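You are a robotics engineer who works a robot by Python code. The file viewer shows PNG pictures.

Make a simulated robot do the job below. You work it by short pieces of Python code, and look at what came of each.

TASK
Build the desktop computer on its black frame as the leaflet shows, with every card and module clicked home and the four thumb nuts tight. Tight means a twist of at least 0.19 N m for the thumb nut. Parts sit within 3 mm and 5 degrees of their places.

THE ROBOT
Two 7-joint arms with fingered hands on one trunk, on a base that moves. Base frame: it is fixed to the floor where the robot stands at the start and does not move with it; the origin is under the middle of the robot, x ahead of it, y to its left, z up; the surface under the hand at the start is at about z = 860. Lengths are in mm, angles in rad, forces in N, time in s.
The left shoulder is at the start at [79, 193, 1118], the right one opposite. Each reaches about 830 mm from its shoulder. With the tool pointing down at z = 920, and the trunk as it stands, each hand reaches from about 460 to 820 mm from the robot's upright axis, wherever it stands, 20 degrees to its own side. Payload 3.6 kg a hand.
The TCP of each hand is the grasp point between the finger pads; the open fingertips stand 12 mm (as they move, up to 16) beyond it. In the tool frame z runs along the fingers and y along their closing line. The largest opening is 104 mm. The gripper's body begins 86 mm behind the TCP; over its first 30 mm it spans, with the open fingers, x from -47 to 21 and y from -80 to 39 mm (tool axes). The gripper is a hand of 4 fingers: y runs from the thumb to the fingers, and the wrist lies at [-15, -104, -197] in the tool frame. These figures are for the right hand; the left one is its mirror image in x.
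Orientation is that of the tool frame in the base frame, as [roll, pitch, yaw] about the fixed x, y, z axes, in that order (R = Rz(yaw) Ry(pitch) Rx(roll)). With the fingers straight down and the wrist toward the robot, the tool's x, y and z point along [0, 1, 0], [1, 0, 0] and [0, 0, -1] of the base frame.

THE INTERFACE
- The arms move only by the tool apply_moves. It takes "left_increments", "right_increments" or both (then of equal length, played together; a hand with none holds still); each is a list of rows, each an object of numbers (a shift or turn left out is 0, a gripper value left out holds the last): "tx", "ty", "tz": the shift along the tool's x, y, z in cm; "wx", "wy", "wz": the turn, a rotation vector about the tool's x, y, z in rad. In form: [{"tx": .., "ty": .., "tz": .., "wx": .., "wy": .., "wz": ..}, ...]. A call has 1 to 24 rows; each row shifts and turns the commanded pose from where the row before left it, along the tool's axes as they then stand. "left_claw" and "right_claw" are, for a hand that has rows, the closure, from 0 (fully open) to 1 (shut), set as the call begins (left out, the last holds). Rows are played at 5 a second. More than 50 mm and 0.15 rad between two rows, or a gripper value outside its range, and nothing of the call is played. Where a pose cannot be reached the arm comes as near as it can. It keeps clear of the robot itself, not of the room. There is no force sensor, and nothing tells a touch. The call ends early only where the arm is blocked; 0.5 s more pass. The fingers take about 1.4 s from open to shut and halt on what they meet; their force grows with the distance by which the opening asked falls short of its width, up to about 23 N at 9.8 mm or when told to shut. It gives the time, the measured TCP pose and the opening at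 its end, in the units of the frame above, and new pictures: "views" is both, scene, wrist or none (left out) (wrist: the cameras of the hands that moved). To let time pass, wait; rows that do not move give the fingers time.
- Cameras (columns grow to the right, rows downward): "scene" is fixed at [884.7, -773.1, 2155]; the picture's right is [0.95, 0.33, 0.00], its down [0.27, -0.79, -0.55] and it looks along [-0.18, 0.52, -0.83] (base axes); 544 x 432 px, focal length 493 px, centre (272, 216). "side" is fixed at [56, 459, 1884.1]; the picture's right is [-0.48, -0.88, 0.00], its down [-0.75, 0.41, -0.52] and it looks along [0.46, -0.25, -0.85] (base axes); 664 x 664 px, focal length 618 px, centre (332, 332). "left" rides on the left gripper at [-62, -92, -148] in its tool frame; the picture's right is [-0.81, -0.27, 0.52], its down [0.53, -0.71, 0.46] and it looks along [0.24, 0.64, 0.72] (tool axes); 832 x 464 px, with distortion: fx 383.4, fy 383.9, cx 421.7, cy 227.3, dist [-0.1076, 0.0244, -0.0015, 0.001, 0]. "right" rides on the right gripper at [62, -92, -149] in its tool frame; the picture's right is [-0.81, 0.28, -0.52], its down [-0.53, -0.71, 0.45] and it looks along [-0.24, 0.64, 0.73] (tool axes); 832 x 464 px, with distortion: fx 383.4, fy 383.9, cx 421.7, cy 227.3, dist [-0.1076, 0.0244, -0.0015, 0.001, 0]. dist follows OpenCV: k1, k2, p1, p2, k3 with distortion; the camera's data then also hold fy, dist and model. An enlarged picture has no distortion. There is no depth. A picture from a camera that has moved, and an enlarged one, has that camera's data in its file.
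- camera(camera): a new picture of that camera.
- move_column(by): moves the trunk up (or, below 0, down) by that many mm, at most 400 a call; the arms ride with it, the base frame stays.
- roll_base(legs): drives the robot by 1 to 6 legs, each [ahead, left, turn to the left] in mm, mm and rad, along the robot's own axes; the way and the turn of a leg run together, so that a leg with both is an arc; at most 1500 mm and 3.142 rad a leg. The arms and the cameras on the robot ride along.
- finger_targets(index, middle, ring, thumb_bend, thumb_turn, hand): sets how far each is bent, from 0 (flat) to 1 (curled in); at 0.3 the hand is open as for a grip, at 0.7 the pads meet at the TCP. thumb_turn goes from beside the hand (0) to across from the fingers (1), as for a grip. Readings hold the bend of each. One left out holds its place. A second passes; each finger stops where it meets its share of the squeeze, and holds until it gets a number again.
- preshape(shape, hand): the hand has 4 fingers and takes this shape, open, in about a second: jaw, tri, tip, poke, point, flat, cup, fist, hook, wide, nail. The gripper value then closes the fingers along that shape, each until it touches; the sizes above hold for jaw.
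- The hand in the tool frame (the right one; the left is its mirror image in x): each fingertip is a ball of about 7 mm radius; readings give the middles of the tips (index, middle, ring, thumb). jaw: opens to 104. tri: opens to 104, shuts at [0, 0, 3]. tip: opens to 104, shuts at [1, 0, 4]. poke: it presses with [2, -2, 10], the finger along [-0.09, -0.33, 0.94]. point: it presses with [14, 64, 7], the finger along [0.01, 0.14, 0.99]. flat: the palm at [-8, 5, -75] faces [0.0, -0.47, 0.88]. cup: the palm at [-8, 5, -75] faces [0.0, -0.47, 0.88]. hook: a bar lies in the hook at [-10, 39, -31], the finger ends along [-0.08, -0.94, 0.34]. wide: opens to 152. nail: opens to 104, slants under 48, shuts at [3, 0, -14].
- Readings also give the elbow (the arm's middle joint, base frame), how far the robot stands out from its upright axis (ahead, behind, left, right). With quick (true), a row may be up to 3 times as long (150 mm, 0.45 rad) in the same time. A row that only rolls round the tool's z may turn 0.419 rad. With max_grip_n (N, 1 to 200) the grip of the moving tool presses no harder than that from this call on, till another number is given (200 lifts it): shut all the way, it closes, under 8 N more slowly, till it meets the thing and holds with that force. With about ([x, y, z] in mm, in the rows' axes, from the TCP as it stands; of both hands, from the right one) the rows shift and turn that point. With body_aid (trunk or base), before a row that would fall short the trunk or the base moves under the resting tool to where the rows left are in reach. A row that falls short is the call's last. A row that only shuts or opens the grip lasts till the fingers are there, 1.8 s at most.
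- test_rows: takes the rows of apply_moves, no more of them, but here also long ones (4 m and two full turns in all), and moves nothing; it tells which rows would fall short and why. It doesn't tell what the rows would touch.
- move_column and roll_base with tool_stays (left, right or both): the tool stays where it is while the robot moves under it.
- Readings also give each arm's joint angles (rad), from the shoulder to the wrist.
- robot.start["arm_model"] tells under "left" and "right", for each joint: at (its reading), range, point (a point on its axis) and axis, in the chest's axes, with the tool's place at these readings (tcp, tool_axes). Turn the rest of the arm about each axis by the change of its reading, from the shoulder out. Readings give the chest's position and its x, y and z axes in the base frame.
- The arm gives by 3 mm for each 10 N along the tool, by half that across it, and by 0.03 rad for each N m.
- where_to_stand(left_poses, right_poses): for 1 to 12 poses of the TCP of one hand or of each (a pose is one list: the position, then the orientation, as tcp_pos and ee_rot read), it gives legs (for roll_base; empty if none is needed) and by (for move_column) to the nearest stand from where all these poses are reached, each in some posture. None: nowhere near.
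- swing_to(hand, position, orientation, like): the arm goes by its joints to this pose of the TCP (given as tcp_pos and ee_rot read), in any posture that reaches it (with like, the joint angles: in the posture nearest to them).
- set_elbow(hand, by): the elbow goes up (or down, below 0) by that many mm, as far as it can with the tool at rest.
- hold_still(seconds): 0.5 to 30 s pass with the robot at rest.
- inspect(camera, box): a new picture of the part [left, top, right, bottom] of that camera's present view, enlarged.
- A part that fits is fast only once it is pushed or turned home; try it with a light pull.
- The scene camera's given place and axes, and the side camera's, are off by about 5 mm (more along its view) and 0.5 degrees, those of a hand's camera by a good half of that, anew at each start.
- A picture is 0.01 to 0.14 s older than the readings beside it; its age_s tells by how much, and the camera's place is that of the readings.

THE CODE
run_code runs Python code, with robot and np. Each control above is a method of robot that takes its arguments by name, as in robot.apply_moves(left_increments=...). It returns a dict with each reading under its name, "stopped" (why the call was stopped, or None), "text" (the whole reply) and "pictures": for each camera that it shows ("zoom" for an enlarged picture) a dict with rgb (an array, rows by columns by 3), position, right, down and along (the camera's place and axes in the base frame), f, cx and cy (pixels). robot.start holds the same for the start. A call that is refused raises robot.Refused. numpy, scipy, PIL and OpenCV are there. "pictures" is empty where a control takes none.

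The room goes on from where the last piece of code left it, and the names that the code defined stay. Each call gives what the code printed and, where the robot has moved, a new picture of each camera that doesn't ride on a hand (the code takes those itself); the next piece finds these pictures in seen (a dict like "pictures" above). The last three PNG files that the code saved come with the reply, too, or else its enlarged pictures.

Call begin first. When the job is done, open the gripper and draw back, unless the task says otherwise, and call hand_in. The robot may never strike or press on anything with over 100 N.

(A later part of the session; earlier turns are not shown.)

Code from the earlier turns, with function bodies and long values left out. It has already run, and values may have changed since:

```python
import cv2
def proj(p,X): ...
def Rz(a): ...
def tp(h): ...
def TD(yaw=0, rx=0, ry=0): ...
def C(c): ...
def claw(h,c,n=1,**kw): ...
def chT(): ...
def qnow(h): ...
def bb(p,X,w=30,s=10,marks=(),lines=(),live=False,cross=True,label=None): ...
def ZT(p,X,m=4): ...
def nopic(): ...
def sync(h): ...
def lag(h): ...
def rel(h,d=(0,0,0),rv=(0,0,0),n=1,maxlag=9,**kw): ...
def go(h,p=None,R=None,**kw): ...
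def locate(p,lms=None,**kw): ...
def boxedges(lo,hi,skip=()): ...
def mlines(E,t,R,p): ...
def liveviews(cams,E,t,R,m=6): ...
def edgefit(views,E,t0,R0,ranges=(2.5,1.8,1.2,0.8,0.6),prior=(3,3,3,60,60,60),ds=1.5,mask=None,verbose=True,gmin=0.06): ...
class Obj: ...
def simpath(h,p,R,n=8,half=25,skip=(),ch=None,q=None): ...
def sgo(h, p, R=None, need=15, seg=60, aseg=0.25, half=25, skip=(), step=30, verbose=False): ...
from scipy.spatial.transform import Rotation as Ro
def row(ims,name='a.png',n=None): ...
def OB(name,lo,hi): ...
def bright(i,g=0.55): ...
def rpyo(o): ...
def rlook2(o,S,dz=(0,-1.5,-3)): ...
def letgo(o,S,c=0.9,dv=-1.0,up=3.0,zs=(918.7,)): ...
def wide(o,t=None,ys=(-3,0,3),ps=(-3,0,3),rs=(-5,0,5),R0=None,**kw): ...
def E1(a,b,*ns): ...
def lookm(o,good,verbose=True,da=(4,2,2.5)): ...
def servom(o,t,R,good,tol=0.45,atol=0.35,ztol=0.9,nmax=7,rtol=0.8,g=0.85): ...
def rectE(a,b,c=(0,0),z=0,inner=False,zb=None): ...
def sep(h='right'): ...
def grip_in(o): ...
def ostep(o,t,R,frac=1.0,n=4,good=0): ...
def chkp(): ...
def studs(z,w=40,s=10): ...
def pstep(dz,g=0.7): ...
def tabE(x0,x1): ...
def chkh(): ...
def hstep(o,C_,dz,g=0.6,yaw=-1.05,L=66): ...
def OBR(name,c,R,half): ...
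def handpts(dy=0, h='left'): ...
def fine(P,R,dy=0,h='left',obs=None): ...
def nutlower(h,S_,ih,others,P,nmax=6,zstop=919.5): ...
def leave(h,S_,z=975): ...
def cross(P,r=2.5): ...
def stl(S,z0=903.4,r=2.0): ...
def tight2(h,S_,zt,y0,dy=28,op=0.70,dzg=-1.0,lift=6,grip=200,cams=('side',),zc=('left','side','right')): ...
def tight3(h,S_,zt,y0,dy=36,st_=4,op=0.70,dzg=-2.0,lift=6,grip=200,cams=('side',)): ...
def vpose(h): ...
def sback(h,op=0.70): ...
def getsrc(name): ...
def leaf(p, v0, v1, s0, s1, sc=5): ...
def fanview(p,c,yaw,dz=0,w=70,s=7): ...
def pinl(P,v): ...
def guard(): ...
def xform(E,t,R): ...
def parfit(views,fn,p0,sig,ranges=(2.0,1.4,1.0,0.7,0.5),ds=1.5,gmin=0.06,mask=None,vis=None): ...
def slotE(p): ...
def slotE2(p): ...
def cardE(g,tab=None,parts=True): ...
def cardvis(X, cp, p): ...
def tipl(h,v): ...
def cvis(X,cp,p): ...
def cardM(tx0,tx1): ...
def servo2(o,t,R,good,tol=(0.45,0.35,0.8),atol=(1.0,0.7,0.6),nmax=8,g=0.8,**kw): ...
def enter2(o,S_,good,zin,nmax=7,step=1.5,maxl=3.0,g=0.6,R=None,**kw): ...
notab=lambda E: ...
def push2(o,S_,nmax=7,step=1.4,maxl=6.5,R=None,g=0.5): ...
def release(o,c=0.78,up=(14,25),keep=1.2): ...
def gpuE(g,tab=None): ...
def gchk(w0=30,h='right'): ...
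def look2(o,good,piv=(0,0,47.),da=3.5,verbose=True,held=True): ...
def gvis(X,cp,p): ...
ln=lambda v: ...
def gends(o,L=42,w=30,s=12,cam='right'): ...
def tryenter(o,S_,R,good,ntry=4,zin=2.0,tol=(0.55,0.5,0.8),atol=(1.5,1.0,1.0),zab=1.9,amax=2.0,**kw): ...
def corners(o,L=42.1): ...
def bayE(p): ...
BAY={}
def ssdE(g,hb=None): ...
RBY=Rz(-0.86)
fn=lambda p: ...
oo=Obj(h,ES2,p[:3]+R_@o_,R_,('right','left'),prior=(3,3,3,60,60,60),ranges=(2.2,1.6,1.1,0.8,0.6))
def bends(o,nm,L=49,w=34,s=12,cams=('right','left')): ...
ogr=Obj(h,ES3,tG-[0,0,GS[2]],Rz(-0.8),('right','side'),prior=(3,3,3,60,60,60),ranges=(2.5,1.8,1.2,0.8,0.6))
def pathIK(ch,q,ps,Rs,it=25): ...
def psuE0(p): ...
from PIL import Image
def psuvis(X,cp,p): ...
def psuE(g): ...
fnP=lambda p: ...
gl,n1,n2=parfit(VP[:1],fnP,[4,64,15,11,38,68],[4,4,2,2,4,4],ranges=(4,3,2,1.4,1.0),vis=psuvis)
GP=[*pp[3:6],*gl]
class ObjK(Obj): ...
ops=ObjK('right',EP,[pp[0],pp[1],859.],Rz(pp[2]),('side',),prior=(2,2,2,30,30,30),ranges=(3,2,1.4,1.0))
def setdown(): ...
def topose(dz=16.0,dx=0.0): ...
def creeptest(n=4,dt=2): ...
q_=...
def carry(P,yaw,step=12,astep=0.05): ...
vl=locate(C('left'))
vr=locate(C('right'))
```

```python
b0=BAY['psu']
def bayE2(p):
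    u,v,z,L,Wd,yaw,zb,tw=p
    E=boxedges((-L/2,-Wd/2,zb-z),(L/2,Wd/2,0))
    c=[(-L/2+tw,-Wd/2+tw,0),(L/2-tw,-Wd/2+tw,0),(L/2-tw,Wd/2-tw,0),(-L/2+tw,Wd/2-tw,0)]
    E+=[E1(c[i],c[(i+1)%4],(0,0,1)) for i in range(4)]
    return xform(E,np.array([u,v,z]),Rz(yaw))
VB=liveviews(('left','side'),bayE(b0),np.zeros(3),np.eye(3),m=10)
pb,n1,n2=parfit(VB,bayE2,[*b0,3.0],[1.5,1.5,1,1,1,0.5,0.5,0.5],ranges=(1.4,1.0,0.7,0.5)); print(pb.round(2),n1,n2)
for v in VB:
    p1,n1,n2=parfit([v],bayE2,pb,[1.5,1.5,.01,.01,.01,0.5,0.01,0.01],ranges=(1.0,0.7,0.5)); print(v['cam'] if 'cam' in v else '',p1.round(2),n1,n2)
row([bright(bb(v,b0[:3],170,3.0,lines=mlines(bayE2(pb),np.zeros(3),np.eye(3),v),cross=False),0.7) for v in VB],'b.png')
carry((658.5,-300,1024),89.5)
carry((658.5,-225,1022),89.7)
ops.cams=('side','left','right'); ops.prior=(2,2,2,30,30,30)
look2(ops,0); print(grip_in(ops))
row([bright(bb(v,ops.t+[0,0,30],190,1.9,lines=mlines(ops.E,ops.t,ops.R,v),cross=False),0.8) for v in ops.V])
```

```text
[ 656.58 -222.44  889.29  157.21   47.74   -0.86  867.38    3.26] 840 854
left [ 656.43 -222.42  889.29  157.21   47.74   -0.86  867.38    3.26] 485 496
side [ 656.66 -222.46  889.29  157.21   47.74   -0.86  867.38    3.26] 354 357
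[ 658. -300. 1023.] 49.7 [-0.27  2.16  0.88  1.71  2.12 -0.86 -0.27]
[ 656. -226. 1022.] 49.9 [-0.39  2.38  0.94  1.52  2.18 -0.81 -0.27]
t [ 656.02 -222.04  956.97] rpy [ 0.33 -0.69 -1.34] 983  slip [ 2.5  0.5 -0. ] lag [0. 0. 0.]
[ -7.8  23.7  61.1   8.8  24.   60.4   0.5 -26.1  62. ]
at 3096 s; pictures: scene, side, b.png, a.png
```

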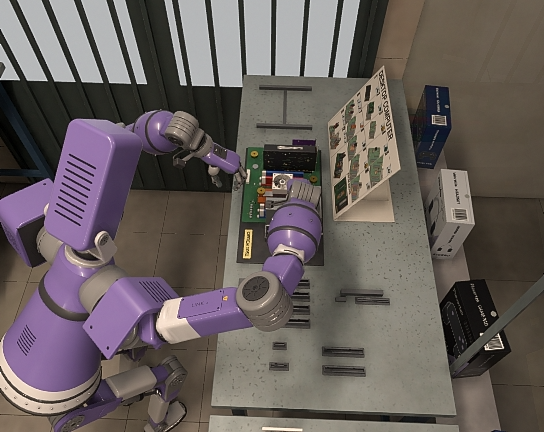

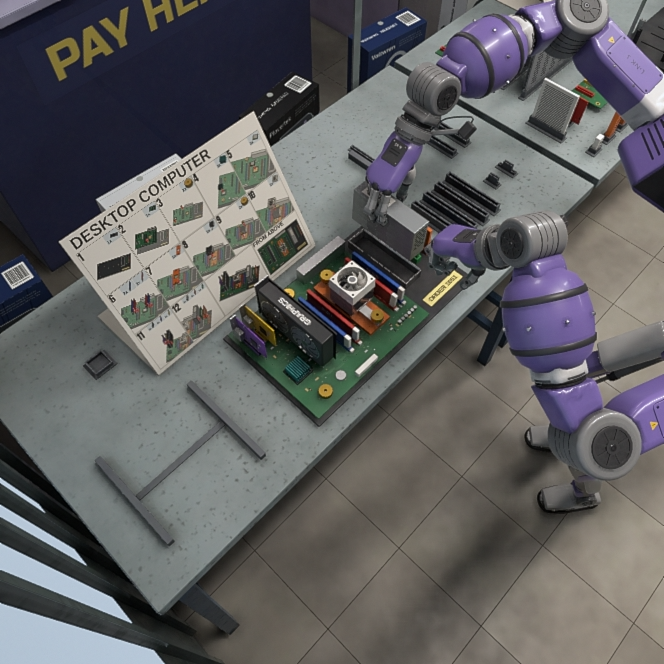

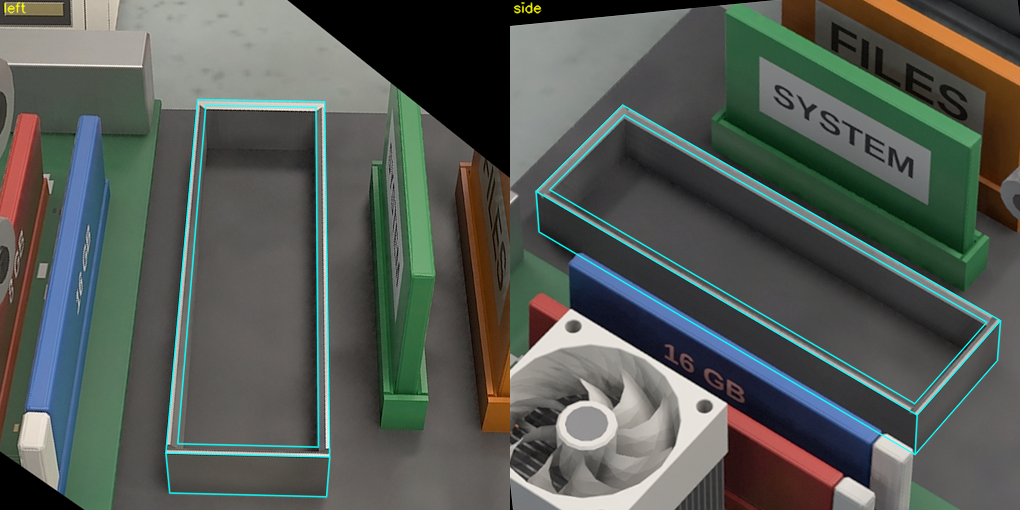

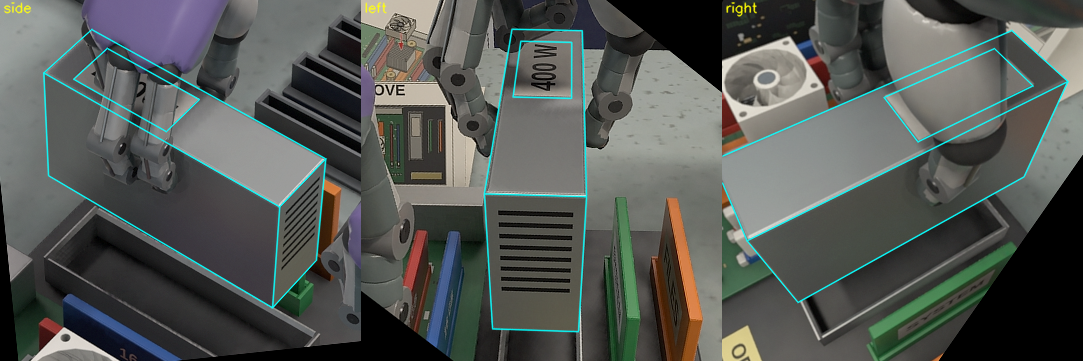

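```python
def psuF(p):
    return xform(psuE([p[6],p[7],p[8],*gl]),p[:3],Ro.from_euler('xyz',p[3:6],degrees=True).as_matrix())
p1,n1,n2=parfit(ops.V,psuF,[*ops.t,*rpyo(ops),*GP[:3]],[1,1,1,1,1,1,1,1,1],ranges=(1.4,1.0,0.7,0.5)); print(p1.round(2),n1,n2)
GP=[*p1[6:9],*gl]; ops.E=psuE(GP); ops.t=p1[:3].copy(); ops.ranges=(2.5,1.8,1.2,0.8,0.6); look2(ops,0,held=False); ops.grab()
SP=np.array([656.58,-222.42,889.35])
def lowerP(z):
    e=SP[:2]-ops.t[:2]; rv=Ro.from_matrix(RBY@ops.R.T).as_rotvec(); ops.move(np.r_[e,z-ops.t[2]],rv=rv); look2(ops,0); sync('right'); print('   ',grip_in(ops))
lowerP(930); lowerP(910); lowerP(899)
row([bright(bb(v,ops.t+[0,0,20],190,1.9,lines=mlines(ops.E,ops.t,ops.R,v),cross=False),0.8) for v in ops.V])
```

```text
[ 655.95 -222.06  957.05    0.32   -0.87   -1.28  148.86   40.26   80.84] 1049 1169
t [ 655.95 -222.06  957.03] rpy [ 0.33 -0.87 -1.27] 1074  slip [ 0. -0. -0.] lag [0. 0. 0.]
t [ 658.93 -222.13  930.76] rpy [-0.63 -0.67  0.04] 1078  slip [ 0.8 -0.8 -0.6] lag [1.1 1.  1.3]
    [ -7.7  23.9  62.    8.9  24.   61.1   0.8 -26.6  62.7]
t [ 656.3  -222.84  909.79] rpy [-0.38  0.15 -1.31] 1164  slip [ 0.5 -0.2  0.4] lag [-0.3  0.2 -0.6]
    [ -8.   24.   61.7   8.6  24.1  60.7   0.6 -26.4  62.3]
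t [ 656.75 -223.02  899.13] rpy [-0.02 -0.22 -0.85] 1141  slip [ 0.2 -0.6 -0.6] lag [-0.2  0.   0.7]
    [ -8.3  24.6  62.2   8.3  24.7  61.2   0.6 -25.8  63. ]
at 3100 s; pictures: scene, side, a.png
```

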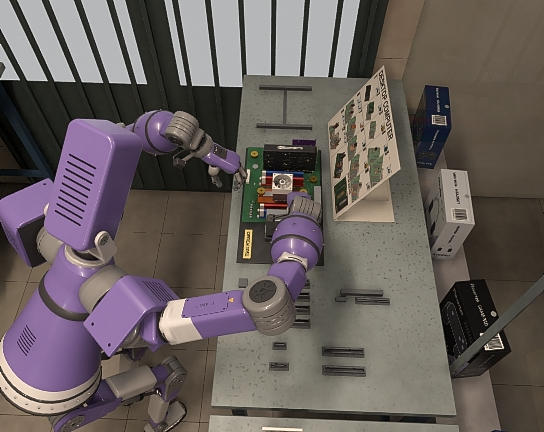

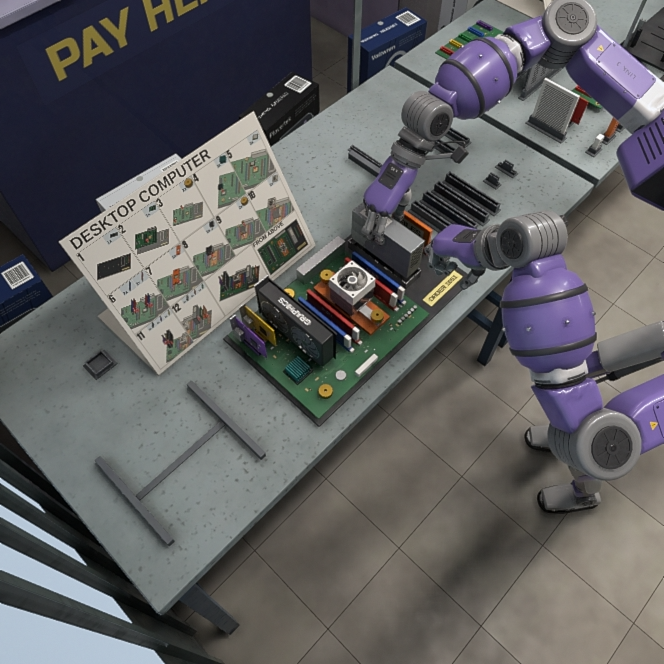

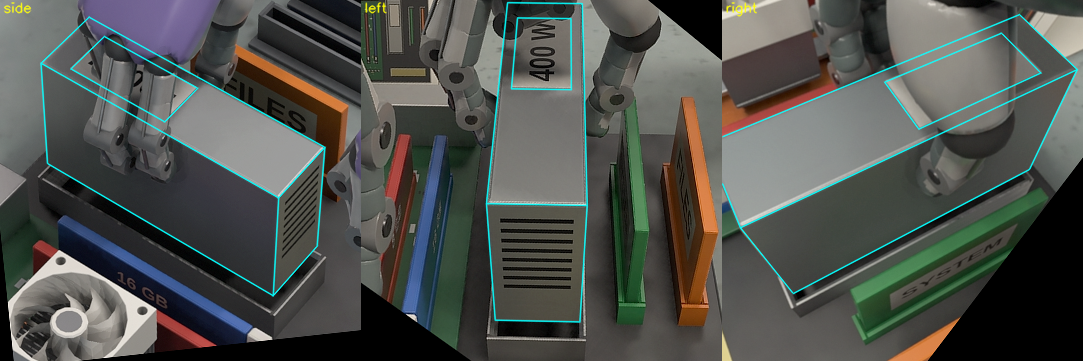

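```python
ok=tryenter(ops,SP,RBY,0,ntry=2,zin=2.5,tol=(0.5,0.4,0.9),atol=(1.0,0.6,0.35),zab=2.2,amax=1.2)
print(ok, grip_in(ops))
row([bright(bb(v,ops.t+[0,0,15],190,1.9,lines=mlines(ops.E,ops.t,ops.R,v),cross=False),0.8) for v in ops.V])
```

```text
t [ 655.23 -222.59  890.64] rpy [-0.06 -0.15 -0.85] 1157  slip [-0.4  0.2 -0.1] lag [-1.2 -0.3 -0.8]
t [ 655.86 -221.65  891.59] rpy [ 0.35  0.2  -0.88] 1129  slip [-0.1  0.5  1. ] lag [-0.9 -0.5 -1.6]
t [ 657.38 -221.76  892.64] rpy [-0.06 -0.36 -0.89] 1104  slip [ 0.6 -0.6 -0.7] lag [-0.7  0.8  0.2]
t [ 657.91 -222.9   891.23] rpy [ 0.04 -0.42 -0.85] 1087  slip [-0.6  0.3  0.6] lag [ 0.7 -0.  -1. ]
t [ 657.51 -221.77  891.29] rpy [ 0.26  0.17 -0.72] 1083  slip [0.8 0.1 0.7] lag [ 0.7  0.6 -1.8]
t [ 655.93 -222.45  891.12] rpy [ 0.24 -0.02 -0.78] 1062  slip [ 0.2 -0.  -0.6] lag [-0.2  0.2 -1.6]
not centred
t [ 656.03 -223.04  891.83] rpy [-0.23  0.17 -0.75] 996  slip [ 0.5  0.8 -0.8] lag [-1.4 -0.8 -0.6]
t [ 656.89 -221.91  892.24] rpy [ 0.15 -0.34 -1.28] 1120  slip [-1.3 -0.9 -0.6] lag [0.2 0.4 0.7]
t [ 656.4  -223.26  890.92] rpy [ 0.01  0.34 -0.75] 1152  slip [ 0.2 -0.5  0.6] lag [-0.   0.  -0.7]
t [ 656.58 -223.03  891.19] rpy [ 0.02  0.13 -0.76] 1141  slip [ 0.3  0.  -0. ] lag [-0.  -0.5 -0.9]
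t [ 656.57 -221.57  892.49] rpy [ 0.07 -0.25 -0.81] 1106  slip [-0.1  0.7  1.3] lag [-0.6 -0.1 -1.2]
t [ 656.96 -222.93  892.32] rpy [-0.08 -0.09 -0.78] 1129  slip [-1.  -0.6 -1.6] lag [ 1.2 -0.3  1. ]
not centred
False [ -6.1  24.7  62.7   9.8  24.1  61.3   2.2 -25.4  63.2]
at 3107 s; pictures: scene, side, a.png
```

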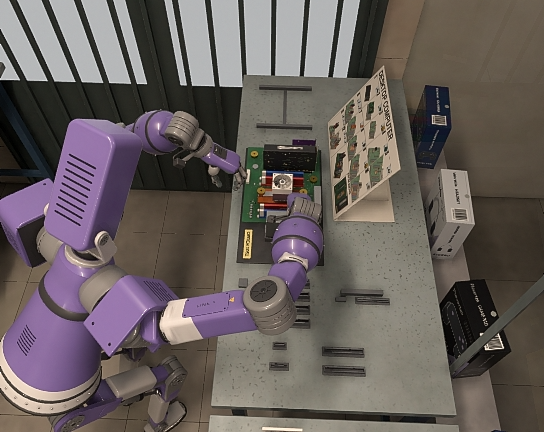

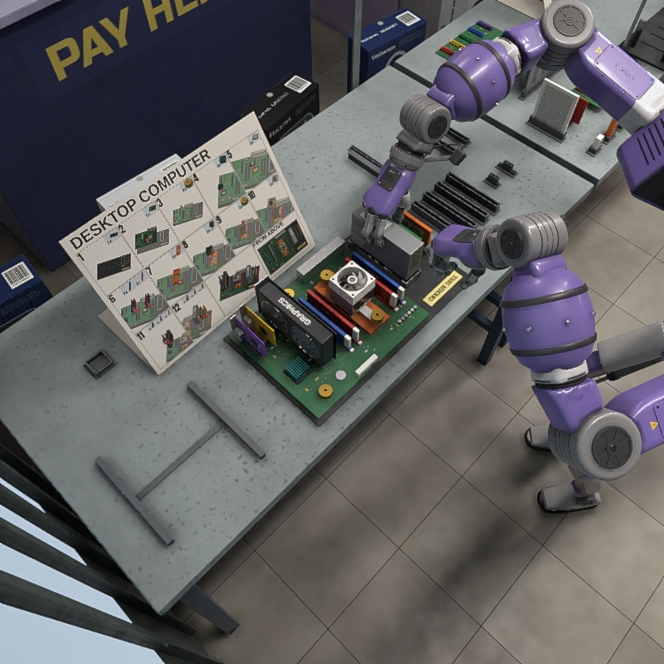

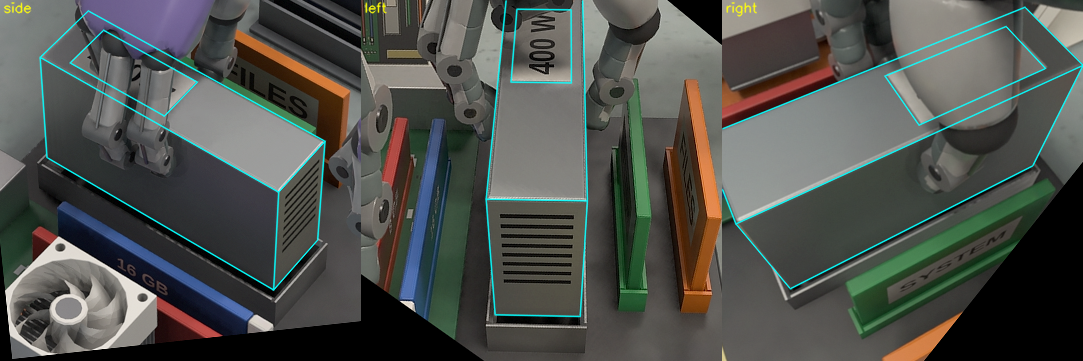

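```python
def enterP(nmax=12):
    sync('right')
    for i in range(nmax):
        e=SP[:2]-ops.t[:2]; rv=Ro.from_matrix(RBY@ops.R.T).as_rotvec(); hz=ops.t[2]-SP[2]
        if hz<-1.5: return True
        good=abs(e[0])<0.7 and abs(e[1])<0.6
        if hz<0.6 and lag('right')[2]>2.0:
            print('on the rim, back up'); ops.move(np.r_[0.4*e,3.0+lag('right')[2]-1],n=2); look2(ops,0); continue
        dz=-(max(hz,0)+2.2) if good else (1.2-hz)*0.6 if hz>0.3 else -0.6
        ops.move(np.r_[0.45*e,dz],rv=0.4*rv,n=2); look2(ops,0)
    return ops.t[2]-SP[2]<-1.5
print(enterP(), grip_in(ops))
row([bright(bb(v,ops.t+[0,0,15],190,1.9,lines=mlines(ops.E,ops.t,ops.R,v),cross=False),0.8) for v in ops.V])
```

```text
t [ 656.5  -221.81  886.46] rpy [ 0.24  0.19 -0.74] 1120  slip [ 0.1  0.8 -0.8] lag [-0.4  0.1  0.1]
True [ -6.4  24.2  63.3   9.5  23.6  62.    1.7 -25.9  64.2]
at 3108 s; pictures: scene, side, a.png
```

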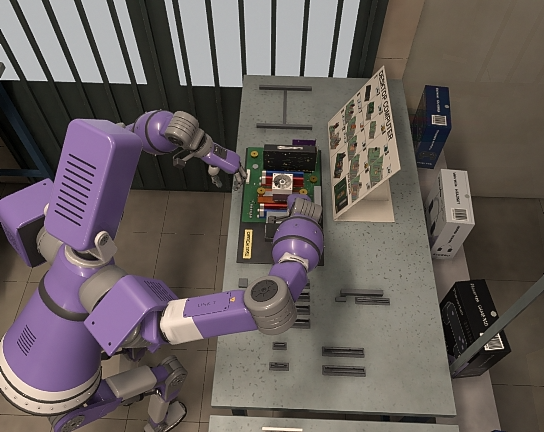

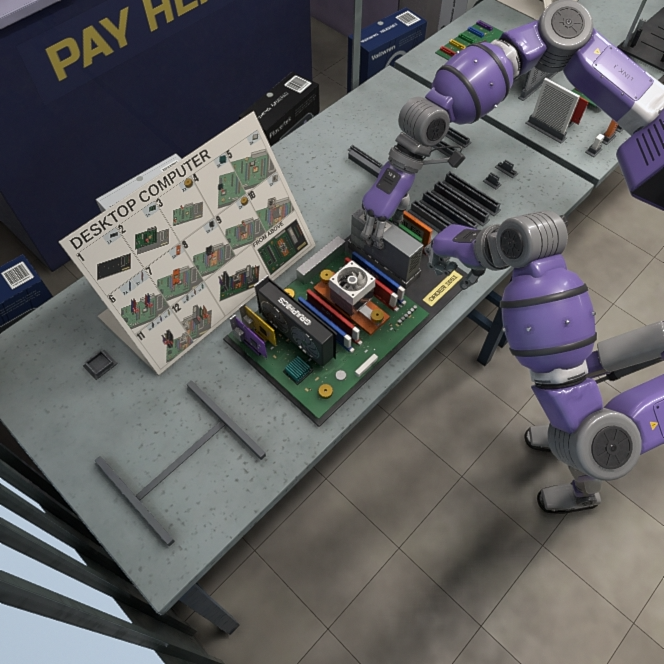

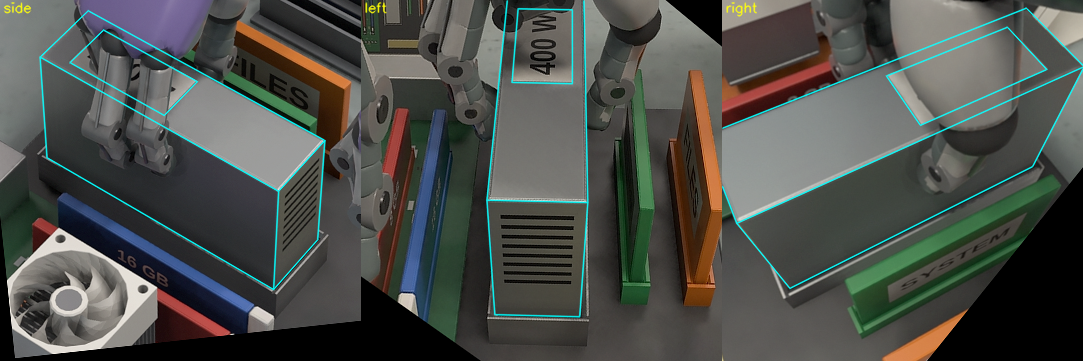

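```python
def psuTop(g):
    E=psuE(g); out=[]
    for a,b_,ns in E:
        if a[2]<1 and b_[2]<1: continue
        a=a.copy(); b_=b_.copy(); a[2]=max(a[2],24); b_[2]=max(b_[2],24); out.append((a,b_,ns))
    return out
ops.E=psuTop(GP); look2(ops,0)
for i in range(6):
    e=SP[:2]-ops.t[:2]; rv=Ro.from_matrix(RBY@ops.R.T).as_rotvec()
    ops.move(np.r_[np.clip(0.4*e,-.5,.5),-min(3.0,ops.t[2]-870)],rv=0.4*rv,n=2); look2(ops,0); print('    ',grip_in(ops))
    if lag('right')[2]>3 or ops.t[2]<872: break
row([bright(bb(v,ops.t+[0,0,35],190,1.9,lines=mlines(ops.E,ops.t,ops.R,v),cross=False),0.8) for v in ops.V])
```

```text
t [ 656.53 -221.7   886.51] rpy [ 0.32  0.18 -0.73] 812  slip [0.  0.1 0.1] lag [-0.4  0.1  0.1]
t [ 655.79 -222.73  883.46] rpy [-0.04  0.07 -0.8 ] 773  slip [1.9 0.3 1.5] lag [-3.  -1.1 -1.5]
     [ -8.2  23.4  61.9   7.7  22.9  60.5  -0.1 -26.6  62.4]
t [ 655.88 -221.21  879.51] rpy [ 0.25 -0.03 -0.85] 831  slip [-1.2 -0.9 -0.4] lag [-2.   1.2 -2. ]
     [ -6.9  24.6  62.2   9.   24.1  60.8   1.3 -25.4  63. ]
t [ 656.65 -221.86  876.22] rpy [ 0.35  0.11 -0.72] 808  slip [-0.5 -0.3  1.2] lag [-1.   1.3 -3.5]
     [ -6.5  25.   60.9   9.3  24.5  59.6   1.6 -25.   61.8]
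t [ 656.89 -222.94  874.26] rpy [-0.29 -0.03 -0.91] 776  slip [ 0.7  1.1 -1.4] lag [-1.7 -0.6 -1. ]
     [ -9.1  23.5  61.2   8.6  22.9  61.3   0.8 -26.6  63.1]
t [ 656.79 -222.69  870.89] rpy [-0.38 -0.27 -0.87] 804  slip [ 0.6 -1.  -0.6] lag [-2.3  0.6 -0.8]
     [ -9.5  24.4  61.8   8.2  23.8  61.8   0.3 -25.6  63.6]
at 3111 s; pictures: scene, side, a.png
```

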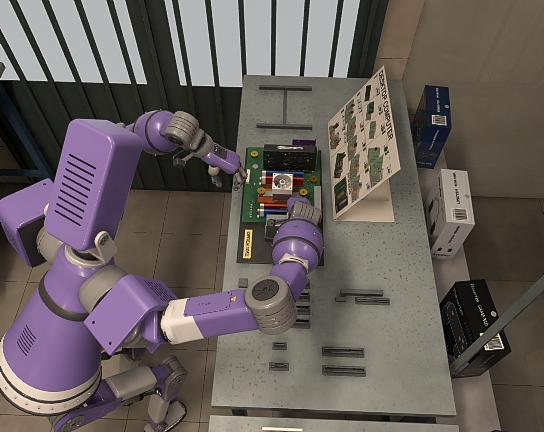

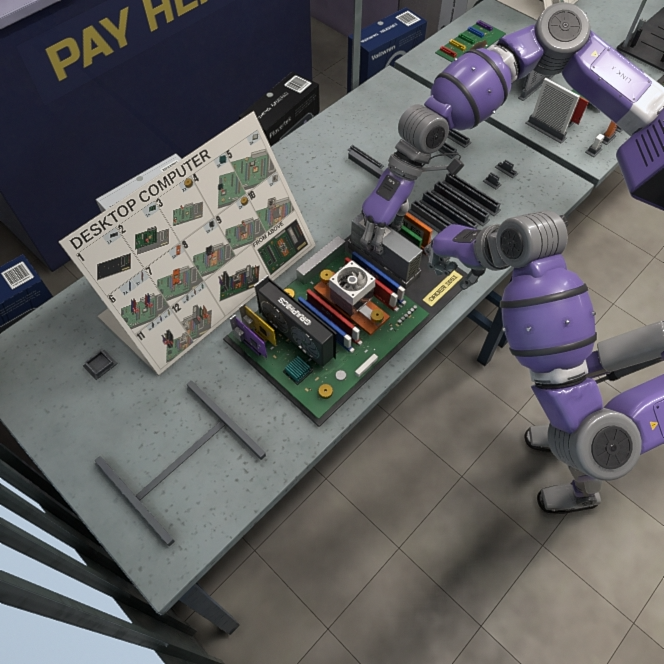

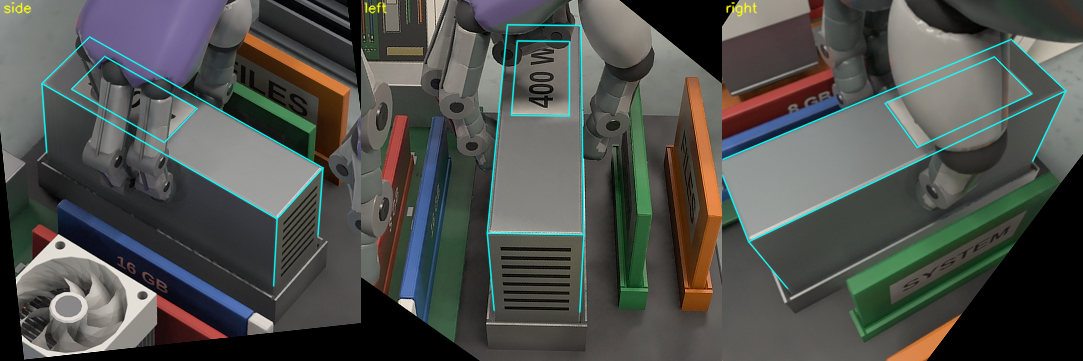

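```python
rel('right',(-1.2,0.3,0),n=1)
push2(ops,SP,nmax=10,step=1.4,maxl=5.5,R=RBY)
nopic()
```

```text
t [ 655.89 -222.19  869.69] rpy [-0.29 -0.23 -0.88] 808  slip [-0.9  0.5 -1.2] lag [-2.5 -0.6  0.1]
      grip [ -9.9  23.   62.5   7.8  22.5  62.4  -0.1 -26.9  64.4]
t [ 655.93 -222.93  868.05] rpy [ 0.24 -0.25 -0.88] 798  slip [ 0.  -0.7 -1.6] lag [-1.9 -0.2 -2.2]
      grip [ -9.1  24.5  60.5   8.7  24.   60.3   0.8 -25.5  62.4]
t [ 656.6  -221.78  867.91] rpy [ 0.14 -0.14 -0.88] 772  slip [ 0.7  1.2 -0.1] lag [-1.7  0.  -0.5]
      grip [ -8.1  23.   61.1   8.5  23.4  60.8   0.7 -26.2  62.8]
t [ 655.92 -221.98  867.97] rpy [ 0.02 -0.15 -0.87] 836  slip [-0.7 -0.2  0.1] lag [-2.1  0.5  0.6]
      grip [ -7.2  23.4  61.1   9.6  23.2  59.7   1.1 -26.4  61.3]
t [ 655.86 -221.92  867.9 ] rpy [ 0.06 -0.12 -0.87] 811  slip [-0.1  0.1 -0.1] lag [-3.   0.2  1.7]
      grip [ -7.7  22.8  60.9   9.1  22.6  59.5   0.7 -26.9  61.1]
t [ 655.87 -221.91  867.94] rpy [ 0.05 -0.13 -0.88] 849  slip [0. 0. 0.] lag [-3.3  0.3  3. ]
      grip [ -7.5  22.8  60.8   8.5  22.3  59.9   1.1 -26.4  61.9]
t [ 656.08 -222.21  868.26] rpy [-0.19 -0.27 -0.89] 802  slip [ 0.2 -0.3  0.3] lag [-3.5  0.4  4.2]
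      grip [ -8.6  23.3  59.5   8.6  22.2  59.5   1.2 -26.6  61.2]
t [ 656.03 -222.11  868.04] rpy [-0.08 -0.22 -0.87] 802  slip [-0.   0.1 -0.2] lag [-3.   2.7  5.1]
      grip [ -7.7  25.4  59.1   9.4  24.4  59.2   0.1 -24.4  60.4]
t [ 656.03 -222.09  867.99] rpy [-0.07 -0.21 -0.89] 802  slip [-0.  0. -0.] lag [-3.3  3.   6.4]
      grip [ -7.7  25.5  59.1   9.4  24.5  59.1   0.1 -24.3  60.4]
at 3118 s; pictures: scene, side
```

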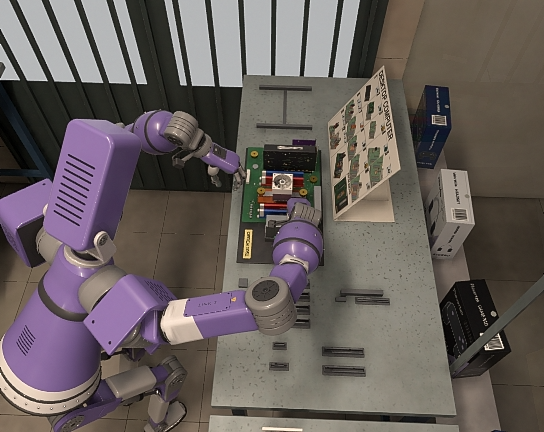

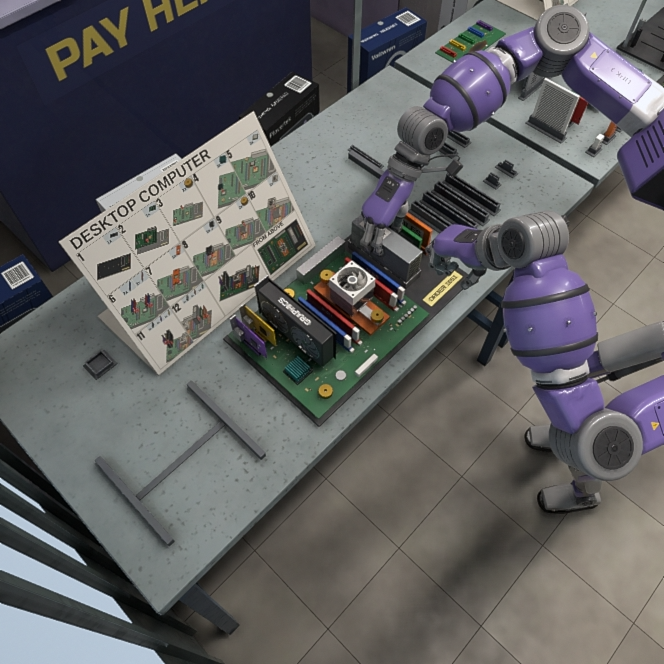

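```python
def st(o=None):
    o=o or ops; look2(o,0,held=False); print('        grip',grip_in(o), 'width',round(sep(o.h),1))
L=lag('right'); rel('right',(0.6*L[0],0.8*L[1],L[2]-1.0),n=3,maxlag=13); st()
for d in ((0,1.8,0),(0,-3.6,0),(0,1.8,0),(-2,0,0),(4,0,0),(-2,0,0)):
    rel('right',d,n=2,maxlag=13); st()
nopic()
```

```text
t [ 656.05 -222.13  868.05] rpy [-0.1  -0.21 -0.87] 772  slip [ 0.  -0.   0.1] lag [-1.6  0.9  1.4]
        grip [ -7.9  25.8  59.4   9.2  24.8  59.4   1.5 -25.1  60.9] width 50.3
t [ 656.06 -222.02  867.98] rpy [-0.05 -0.21 -0.9 ] 787  slip [ 0.   0.1 -0.1] lag [-2.1 -1.2  1.3]
        grip [ -8.5  25.4  59.3   8.3  25.1  60.7   1.  -25.3  61. ] width 50.7
t [ 655.86 -221.78  867.95] rpy [ 0.1  -0.15 -0.87] 807  slip [-0.2  0.2 -0. ] lag [-2.1  1.9  1.4]
        grip [ -8.4  24.9  59.3   9.5  24.8  59.1   1.1 -25.9  61.2] width 50.8
t [ 655.87 -221.88  867.96] rpy [ 0.07 -0.08 -0.88] 772  slip [ 0.  -0.1  0. ] lag [-2.1  0.2  1.4]
        grip [ -8.5  25.   59.3   9.4  25.   59.1   1.  -25.7  61.2] width 50.8
t [ 655.93 -221.93  868.06] rpy [ 0.01 -0.11 -0.87] 752  slip [ 0.1 -0.1  0.1] lag [-0.3  0.4  1.4]
        grip [ -8.7  25.2  59.3   9.2  25.2  59.1   0.7 -25.6  60.9] width 50.8
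t [ 655.97 -222.04  868.  ] rpy [-0.05 -0.13 -0.88] 771  slip [ 0.  -0.1 -0.1] lag [-3.8  0.4  1.4]
        grip [ -8.2  25.4  59.3   9.1  24.8  60.4   0.1 -25.3  60.9] width 50.4
t [ 655.89 -221.91  868.02] rpy [ 0.03 -0.09 -0.86] 775  slip [-0.1  0.1  0. ] lag [-2.3  0.4  1.5]
        grip [ -8.8  25.2  59.4   7.6  24.9  60.1   1.2 -26.3  61.1] width 51.5
at 3123 s; pictures: scene, side
```

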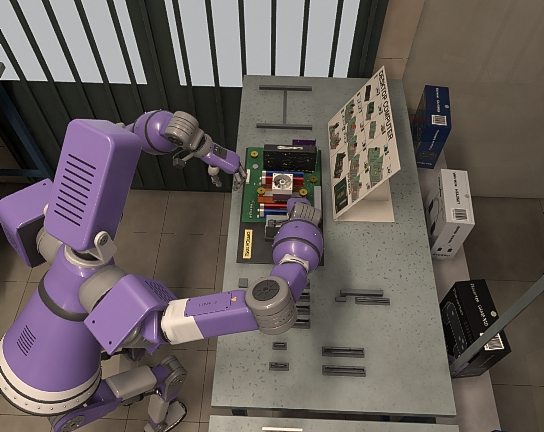

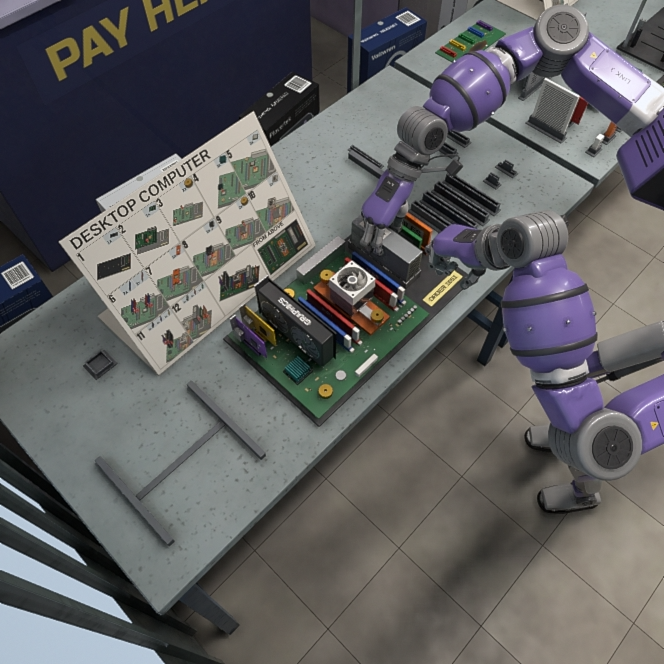

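```python
L=lag('right'); rel('right',(0.8*L[0],0.8*L[1]+0.8,0),n=2,maxlag=13)
claw('right',0.585,n=4); sync('right'); st()
rel('right',(0,0,14),n=3); st(); rel('right',(0,0,24),n=3); sync('right'); st()
ogr.cams=('side','left','right'); oo.cams=('side','left','right')
look2(ogr,0,held=False); look2(oo,0,held=False)
row([bright(bb(v,ops.t+[0,0,45],190,1.9,lines=mlines(ops.E,ops.t,ops.R,v),cross=False),0.8) for v in ops.V])
```

```text
t [ 655.91 -221.94  867.91] rpy [ 0.03 -0.09 -0.86] 738  slip [ 0.  -0.  -0.1] lag [0. 0. 0.]
        grip [-11.   26.3  57.3   5.7  27.9  55.9  -1.4 -28.2  57.8] width 55.3
t [ 656.11 -222.22  868.14] rpy [-0.17 -0.21 -0.87] 804  slip [ 0.2 -0.3  0.2] lag [ 3.4 -0.3 -1.3]
        grip [ -7.8  26.2  69.9   9.   27.7  68.4   2.  -28.4  70.2] width 55.3
t [ 656.11 -222.2   868.  ] rpy [-0.13 -0.16 -0.88] 822  slip [-0.   0.  -0.1] lag [0. 0. 0.]
        grip [ -9.   28.3  94.8   8.   28.3  94.3   0.5 -29.3  95.4] width 57.7
t [ 656.11 -270.64  867.44] rpy [-0.07 -0.16 -0.72] 779  slip [ 0.5 -0.1  0.1] lag [0. 0. 0.]
t [ 655.56 -302.33  867.37] rpy [ 0.23 -0.1  -0.97] 624  slip [-0.   0.7  0.2] lag [0. 0. 0.]
at 3127 s; pictures: scene, side, a.png
```

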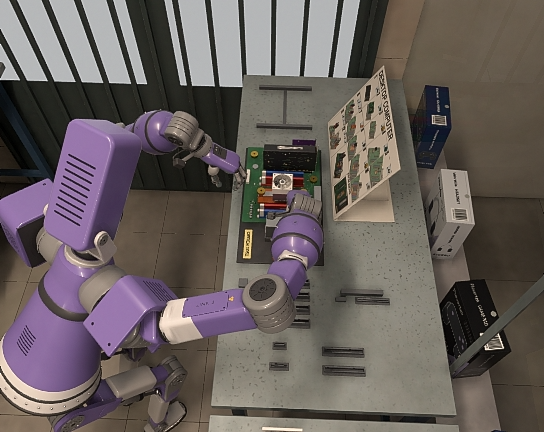

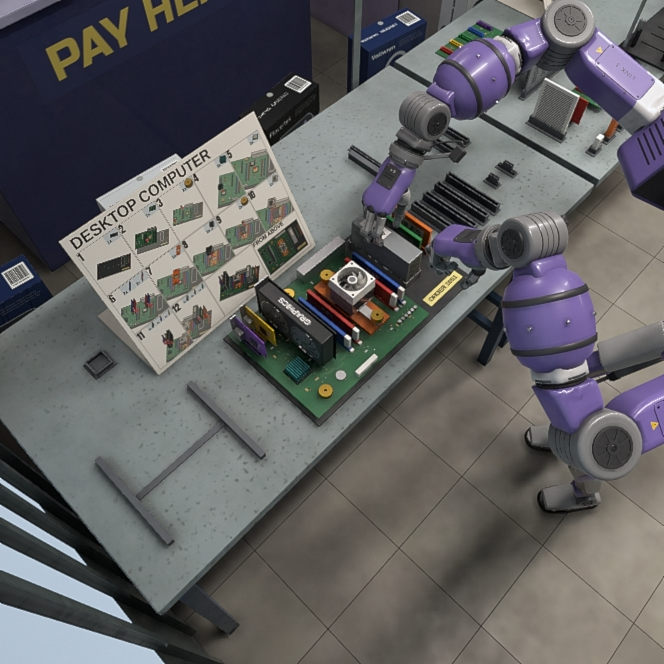

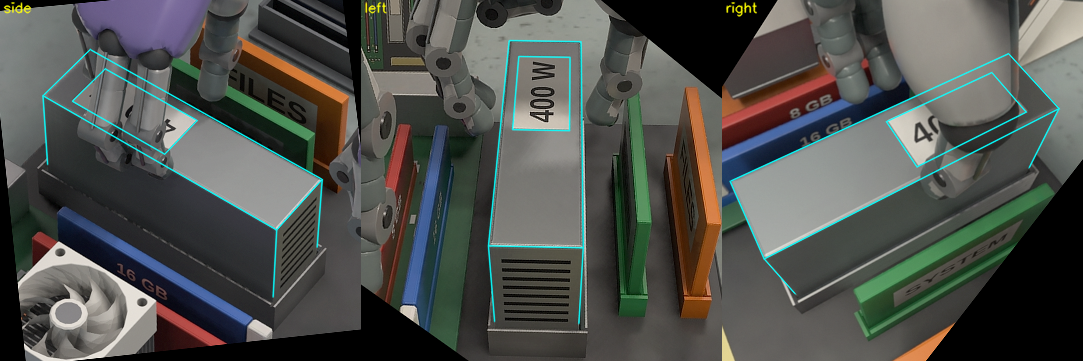

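```python
rel('right',(0,0,8),n=2); claw('right',0.92,n=5,max_grip_n=15); sync('right')
go('right',[656.3,-222.3,966],TD(89),step=5); st()
for i in range(12):
    rel('right',(0,0,-2.0 if i else -4),n=2,maxlag=14); st()
    if lag('right')[2]>10: break
nopic()
```

```text
t [ 656.   -221.92  867.88] rpy [ 0.05 -0.14 -0.84] 791  slip [-0.1  0.3 -0.1] lag [0. 0. 0.]
        grip [ -8.6  12.3  94.4   7.   12.6  95.1  -1.8 -10.5  95.6] width 23.0
t [ 655.92 -221.97  867.99] rpy [-0.01 -0.11 -0.83] 775  slip [-0.1 -0.1  0.1] lag [ 1.5  1.3 -0.3]
        grip [-7.1 13.5 90.   8.5 13.9 90.7 -0.3 -9.3 91.2] width 23.0
t [ 656.   -222.09  868.02] rpy [-0.11 -0.14 -0.86] 774  slip [ 0.1 -0.1  0. ] lag [-0.7 -0.8  2.2]
        grip [ -9.3  11.4  90.5   6.3  11.6  91.2  -2.5 -11.4  91.7] width 23.0
t [ 656.05 -222.09  867.9 ] rpy [-0.05 -0.14 -0.85] 778  slip [ 0.   0.  -0.1] lag [0.4 0.7 3.8]
        grip [ -8.6  12.8  91.5   7.4  13.3  90.9  -2.  -10.1  90.7] width 23.1
t [ 655.92 -221.82  867.92] rpy [ 0.08 -0.12 -0.86] 836  slip [-0.1  0.3  0. ] lag [0.5 0.7 5.9]
        grip [ -8.7  11.9  90.5   7.6  13.3  91.   -0.6 -10.7  91.2] width 23.2
t [ 655.88 -221.71  867.86] rpy [ 0.16 -0.11 -0.86] 830  slip [-0.   0.1 -0.1] lag [0.4 0.5 7.7]
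        grip [ -9.4  12.5  90.4   7.4  13.1  90.8  -0.6 -10.8  91.2] width 23.6
t [ 655.9  -221.9   867.99] rpy [-0.   -0.13 -0.87] 799  slip [ 0.  -0.2  0.1] lag [ 0.7  0.2 10. ]
        grip [ -9.3  11.8  90.6   7.7  12.7  91.   -0.3 -11.2  91.3] width 23.5
t [ 655.9  -221.72  867.83] rpy [ 0.14 -0.13 -0.86] 826  slip [-0.   0.2 -0.2] lag [ 0.2  0.6 11.6]
        grip [ -9.8  12.2  90.4   7.2  13.1  90.7   0.5 -10.4  92. ] width 23.1
at 3137 s; pictures: scene, side
```

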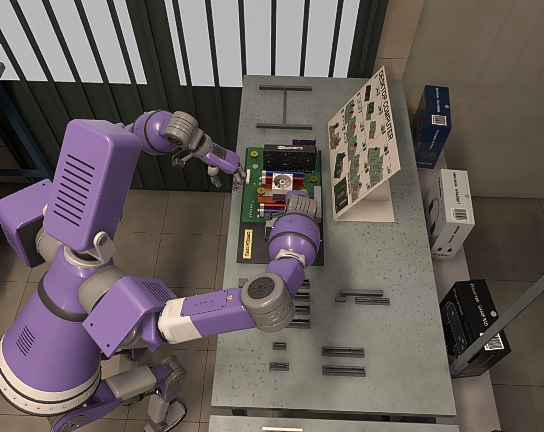

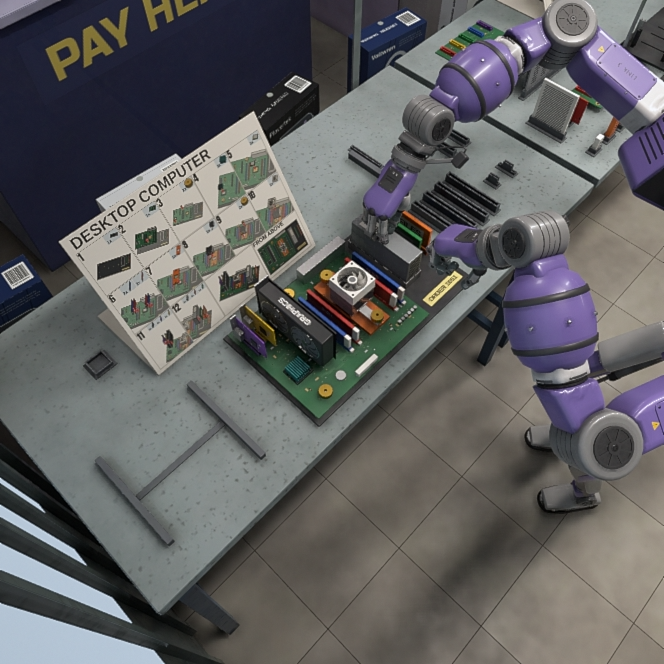

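```python
rel('right',(0,0,13),n=4,maxlag=15); rel('right',(0,0,25),n=3); sync('right'); st()
OB('parts',(580,-244,860),(733,-201,950))
print(sgo('right',[650,-260,1050],TD(89)))
claw('right',0.3,n=5); sync('right')
print(sgo('right',[620,-420,1060],TD(89)))
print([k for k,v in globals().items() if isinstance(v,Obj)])
vs=C('side'); z=robot.inspect(camera='side',box=[215,195,480,435])['pictures']['zoom']['rgb']; Image.fromarray(z).save('a.png')
z=robot.inspect(camera='scene',box=[225,135,340,275])['pictures']['zoom']['rgb']; Image.fromarray(z).save('b.png')
```

```text
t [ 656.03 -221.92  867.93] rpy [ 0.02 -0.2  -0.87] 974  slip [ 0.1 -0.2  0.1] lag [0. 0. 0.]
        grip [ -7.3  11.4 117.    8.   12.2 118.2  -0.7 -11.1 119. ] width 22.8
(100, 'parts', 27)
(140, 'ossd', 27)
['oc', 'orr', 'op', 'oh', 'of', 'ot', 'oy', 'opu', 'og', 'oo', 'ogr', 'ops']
at 3145 s; pictures: scene, side, a.png, b.png
```

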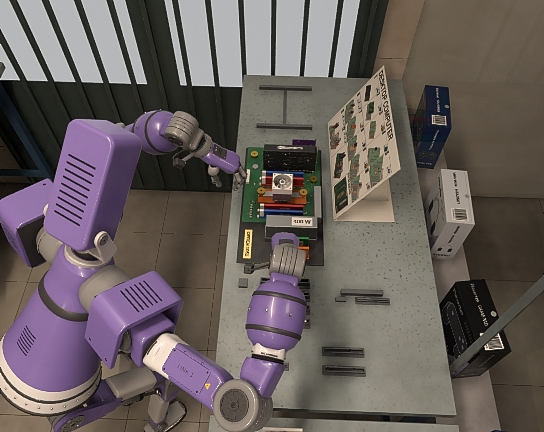

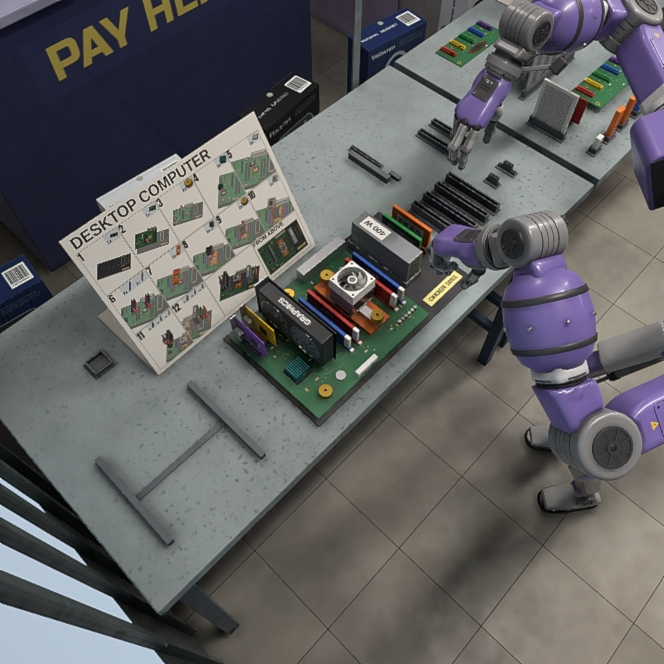

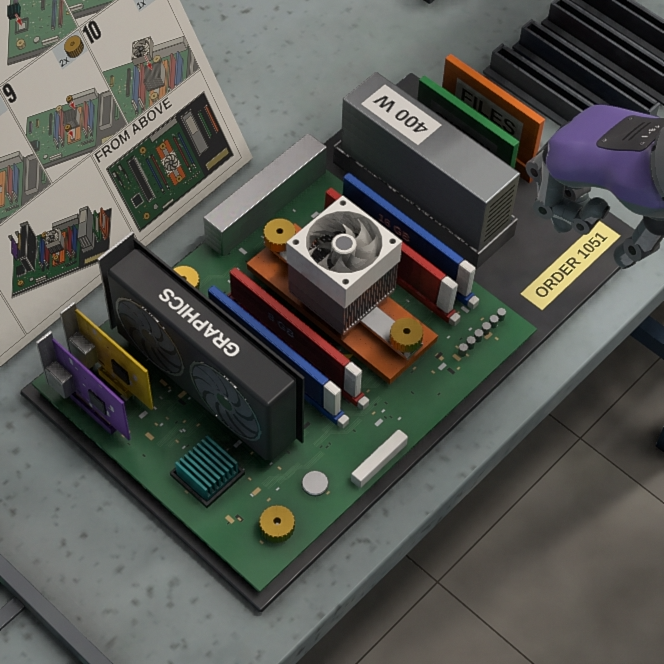

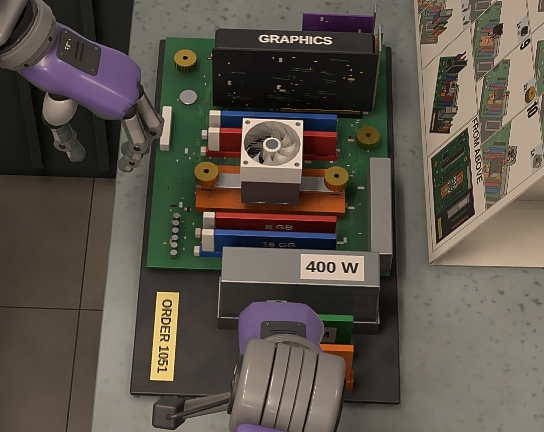

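```python
for n in ['orr','op','oh','of','ot','oy','opu','og','oo','ogr','ops']:
    o=globals()[n]; t0,R0=o.t.copy(),o.R.copy()
    try:
        V=liveviews(('side','scene','left'),o.E,t0,R0,m=12)
        t,R,inl=edgefit(V,o.E,t0,R0,ranges=o.ranges,prior=o.prior,mask=o.mask,verbose=False)
        print(n,t.round(1),'d',(t-t0).round(2),'rpy',Ro.from_matrix(R).as_euler('xyz',degrees=True).round(2),inl)
    except Exception as e: print(n,'err',e)
# rectified leaflet from the side camera
vs=C('side')
def leafpt(v_,z_): return np.array([810.6+0.577*(z_-900),v_,z_])
tiles=[]
Wd,Hd=1260,930
canvas=np.zeros((Hd,Wd,3),np.uint8)
vv=np.linspace(265,-165,Wd); zz=np.linspace(1135,860,Hd)
for i in range(2):
    for j in range(2):
        sl=(slice(j*Hd//2,(j+1)*Hd//2),slice(i*Wd//2,(i+1)*Wd//2))
        Vg,Zg=np.meshgrid(vv[sl[1]],zz[sl[0]]); X=np.stack([810.6+0.577*(Zg-900),Vg,Zg],-1)
        z=ZT(vs,X[[0,0,-1,-1],[0,-1,0,-1]],m=2); uv=(proj(z,X.reshape(-1,3))-.5).reshape(*Vg.shape,2).astype(np.float32)
        canvas[sl]=cv2.remap(z['rgb'],uv[...,0],uv[...,1],cv2.INTER_CUBIC)
im=Image.fromarray(canvas); im.quantize(200).save('a.png'); import os; print(os.path.getsize('a.png'))
```

```text
orr [ 626.1 -165.1  918.8] d [ 0.32 -2.66  0.11] rpy [ 1.06 -0.06 -0.95] 559
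op [627.8 -90.3 891.6] d [ 0.24  0.14 -0.71] rpy [-0.14 -0.16 -1.06] 712
oh [627.3 -89.9 903. ] d [ 0.06  0.58 -0.71] rpy [ 0.69 -0.45 -0.97] 470
of [627.2 -90.2 967.5] d [ 0.13  0.08 -0.11] rpy [ 0.08 -0.12 -1.03] 623
ot [601.   83.7 878.9] d [ 0.46 -0.45 -0.98] rpy [ 0.01  0.4  -1.67] 109
oy [706.1  75.4 879.4] d [ 0.7  -0.14 -0.87] rpy [ 0.48 -1.   -0.68] 303
opu [698.9 104.7 880.2] d [ 0.01  0.13 -0.1 ] rpy [ 0.48  0.32 -1.61] 414
og [679.9  19.5 879.3] d [0.03 0.35 0.09] rpy [ 0.46 -0.02 -0.76] 1067
oo [ 655.6 -302.2  867.6] d [0.06 0.17 0.2 ] rpy [ 0.23 -0.24 -0.89] 717
ogr [ 656.  -270.1  867.5] d [-0.07  0.53  0.05] rpy [ 0.33 -0.25 -0.74] 646
ops [ 656.3 -222.2  868. ] d [ 0.23 -0.32  0.07] rpy [-0.18 -0.22 -0.84] 978
621814
at 3145 s; pictures: a.png
```

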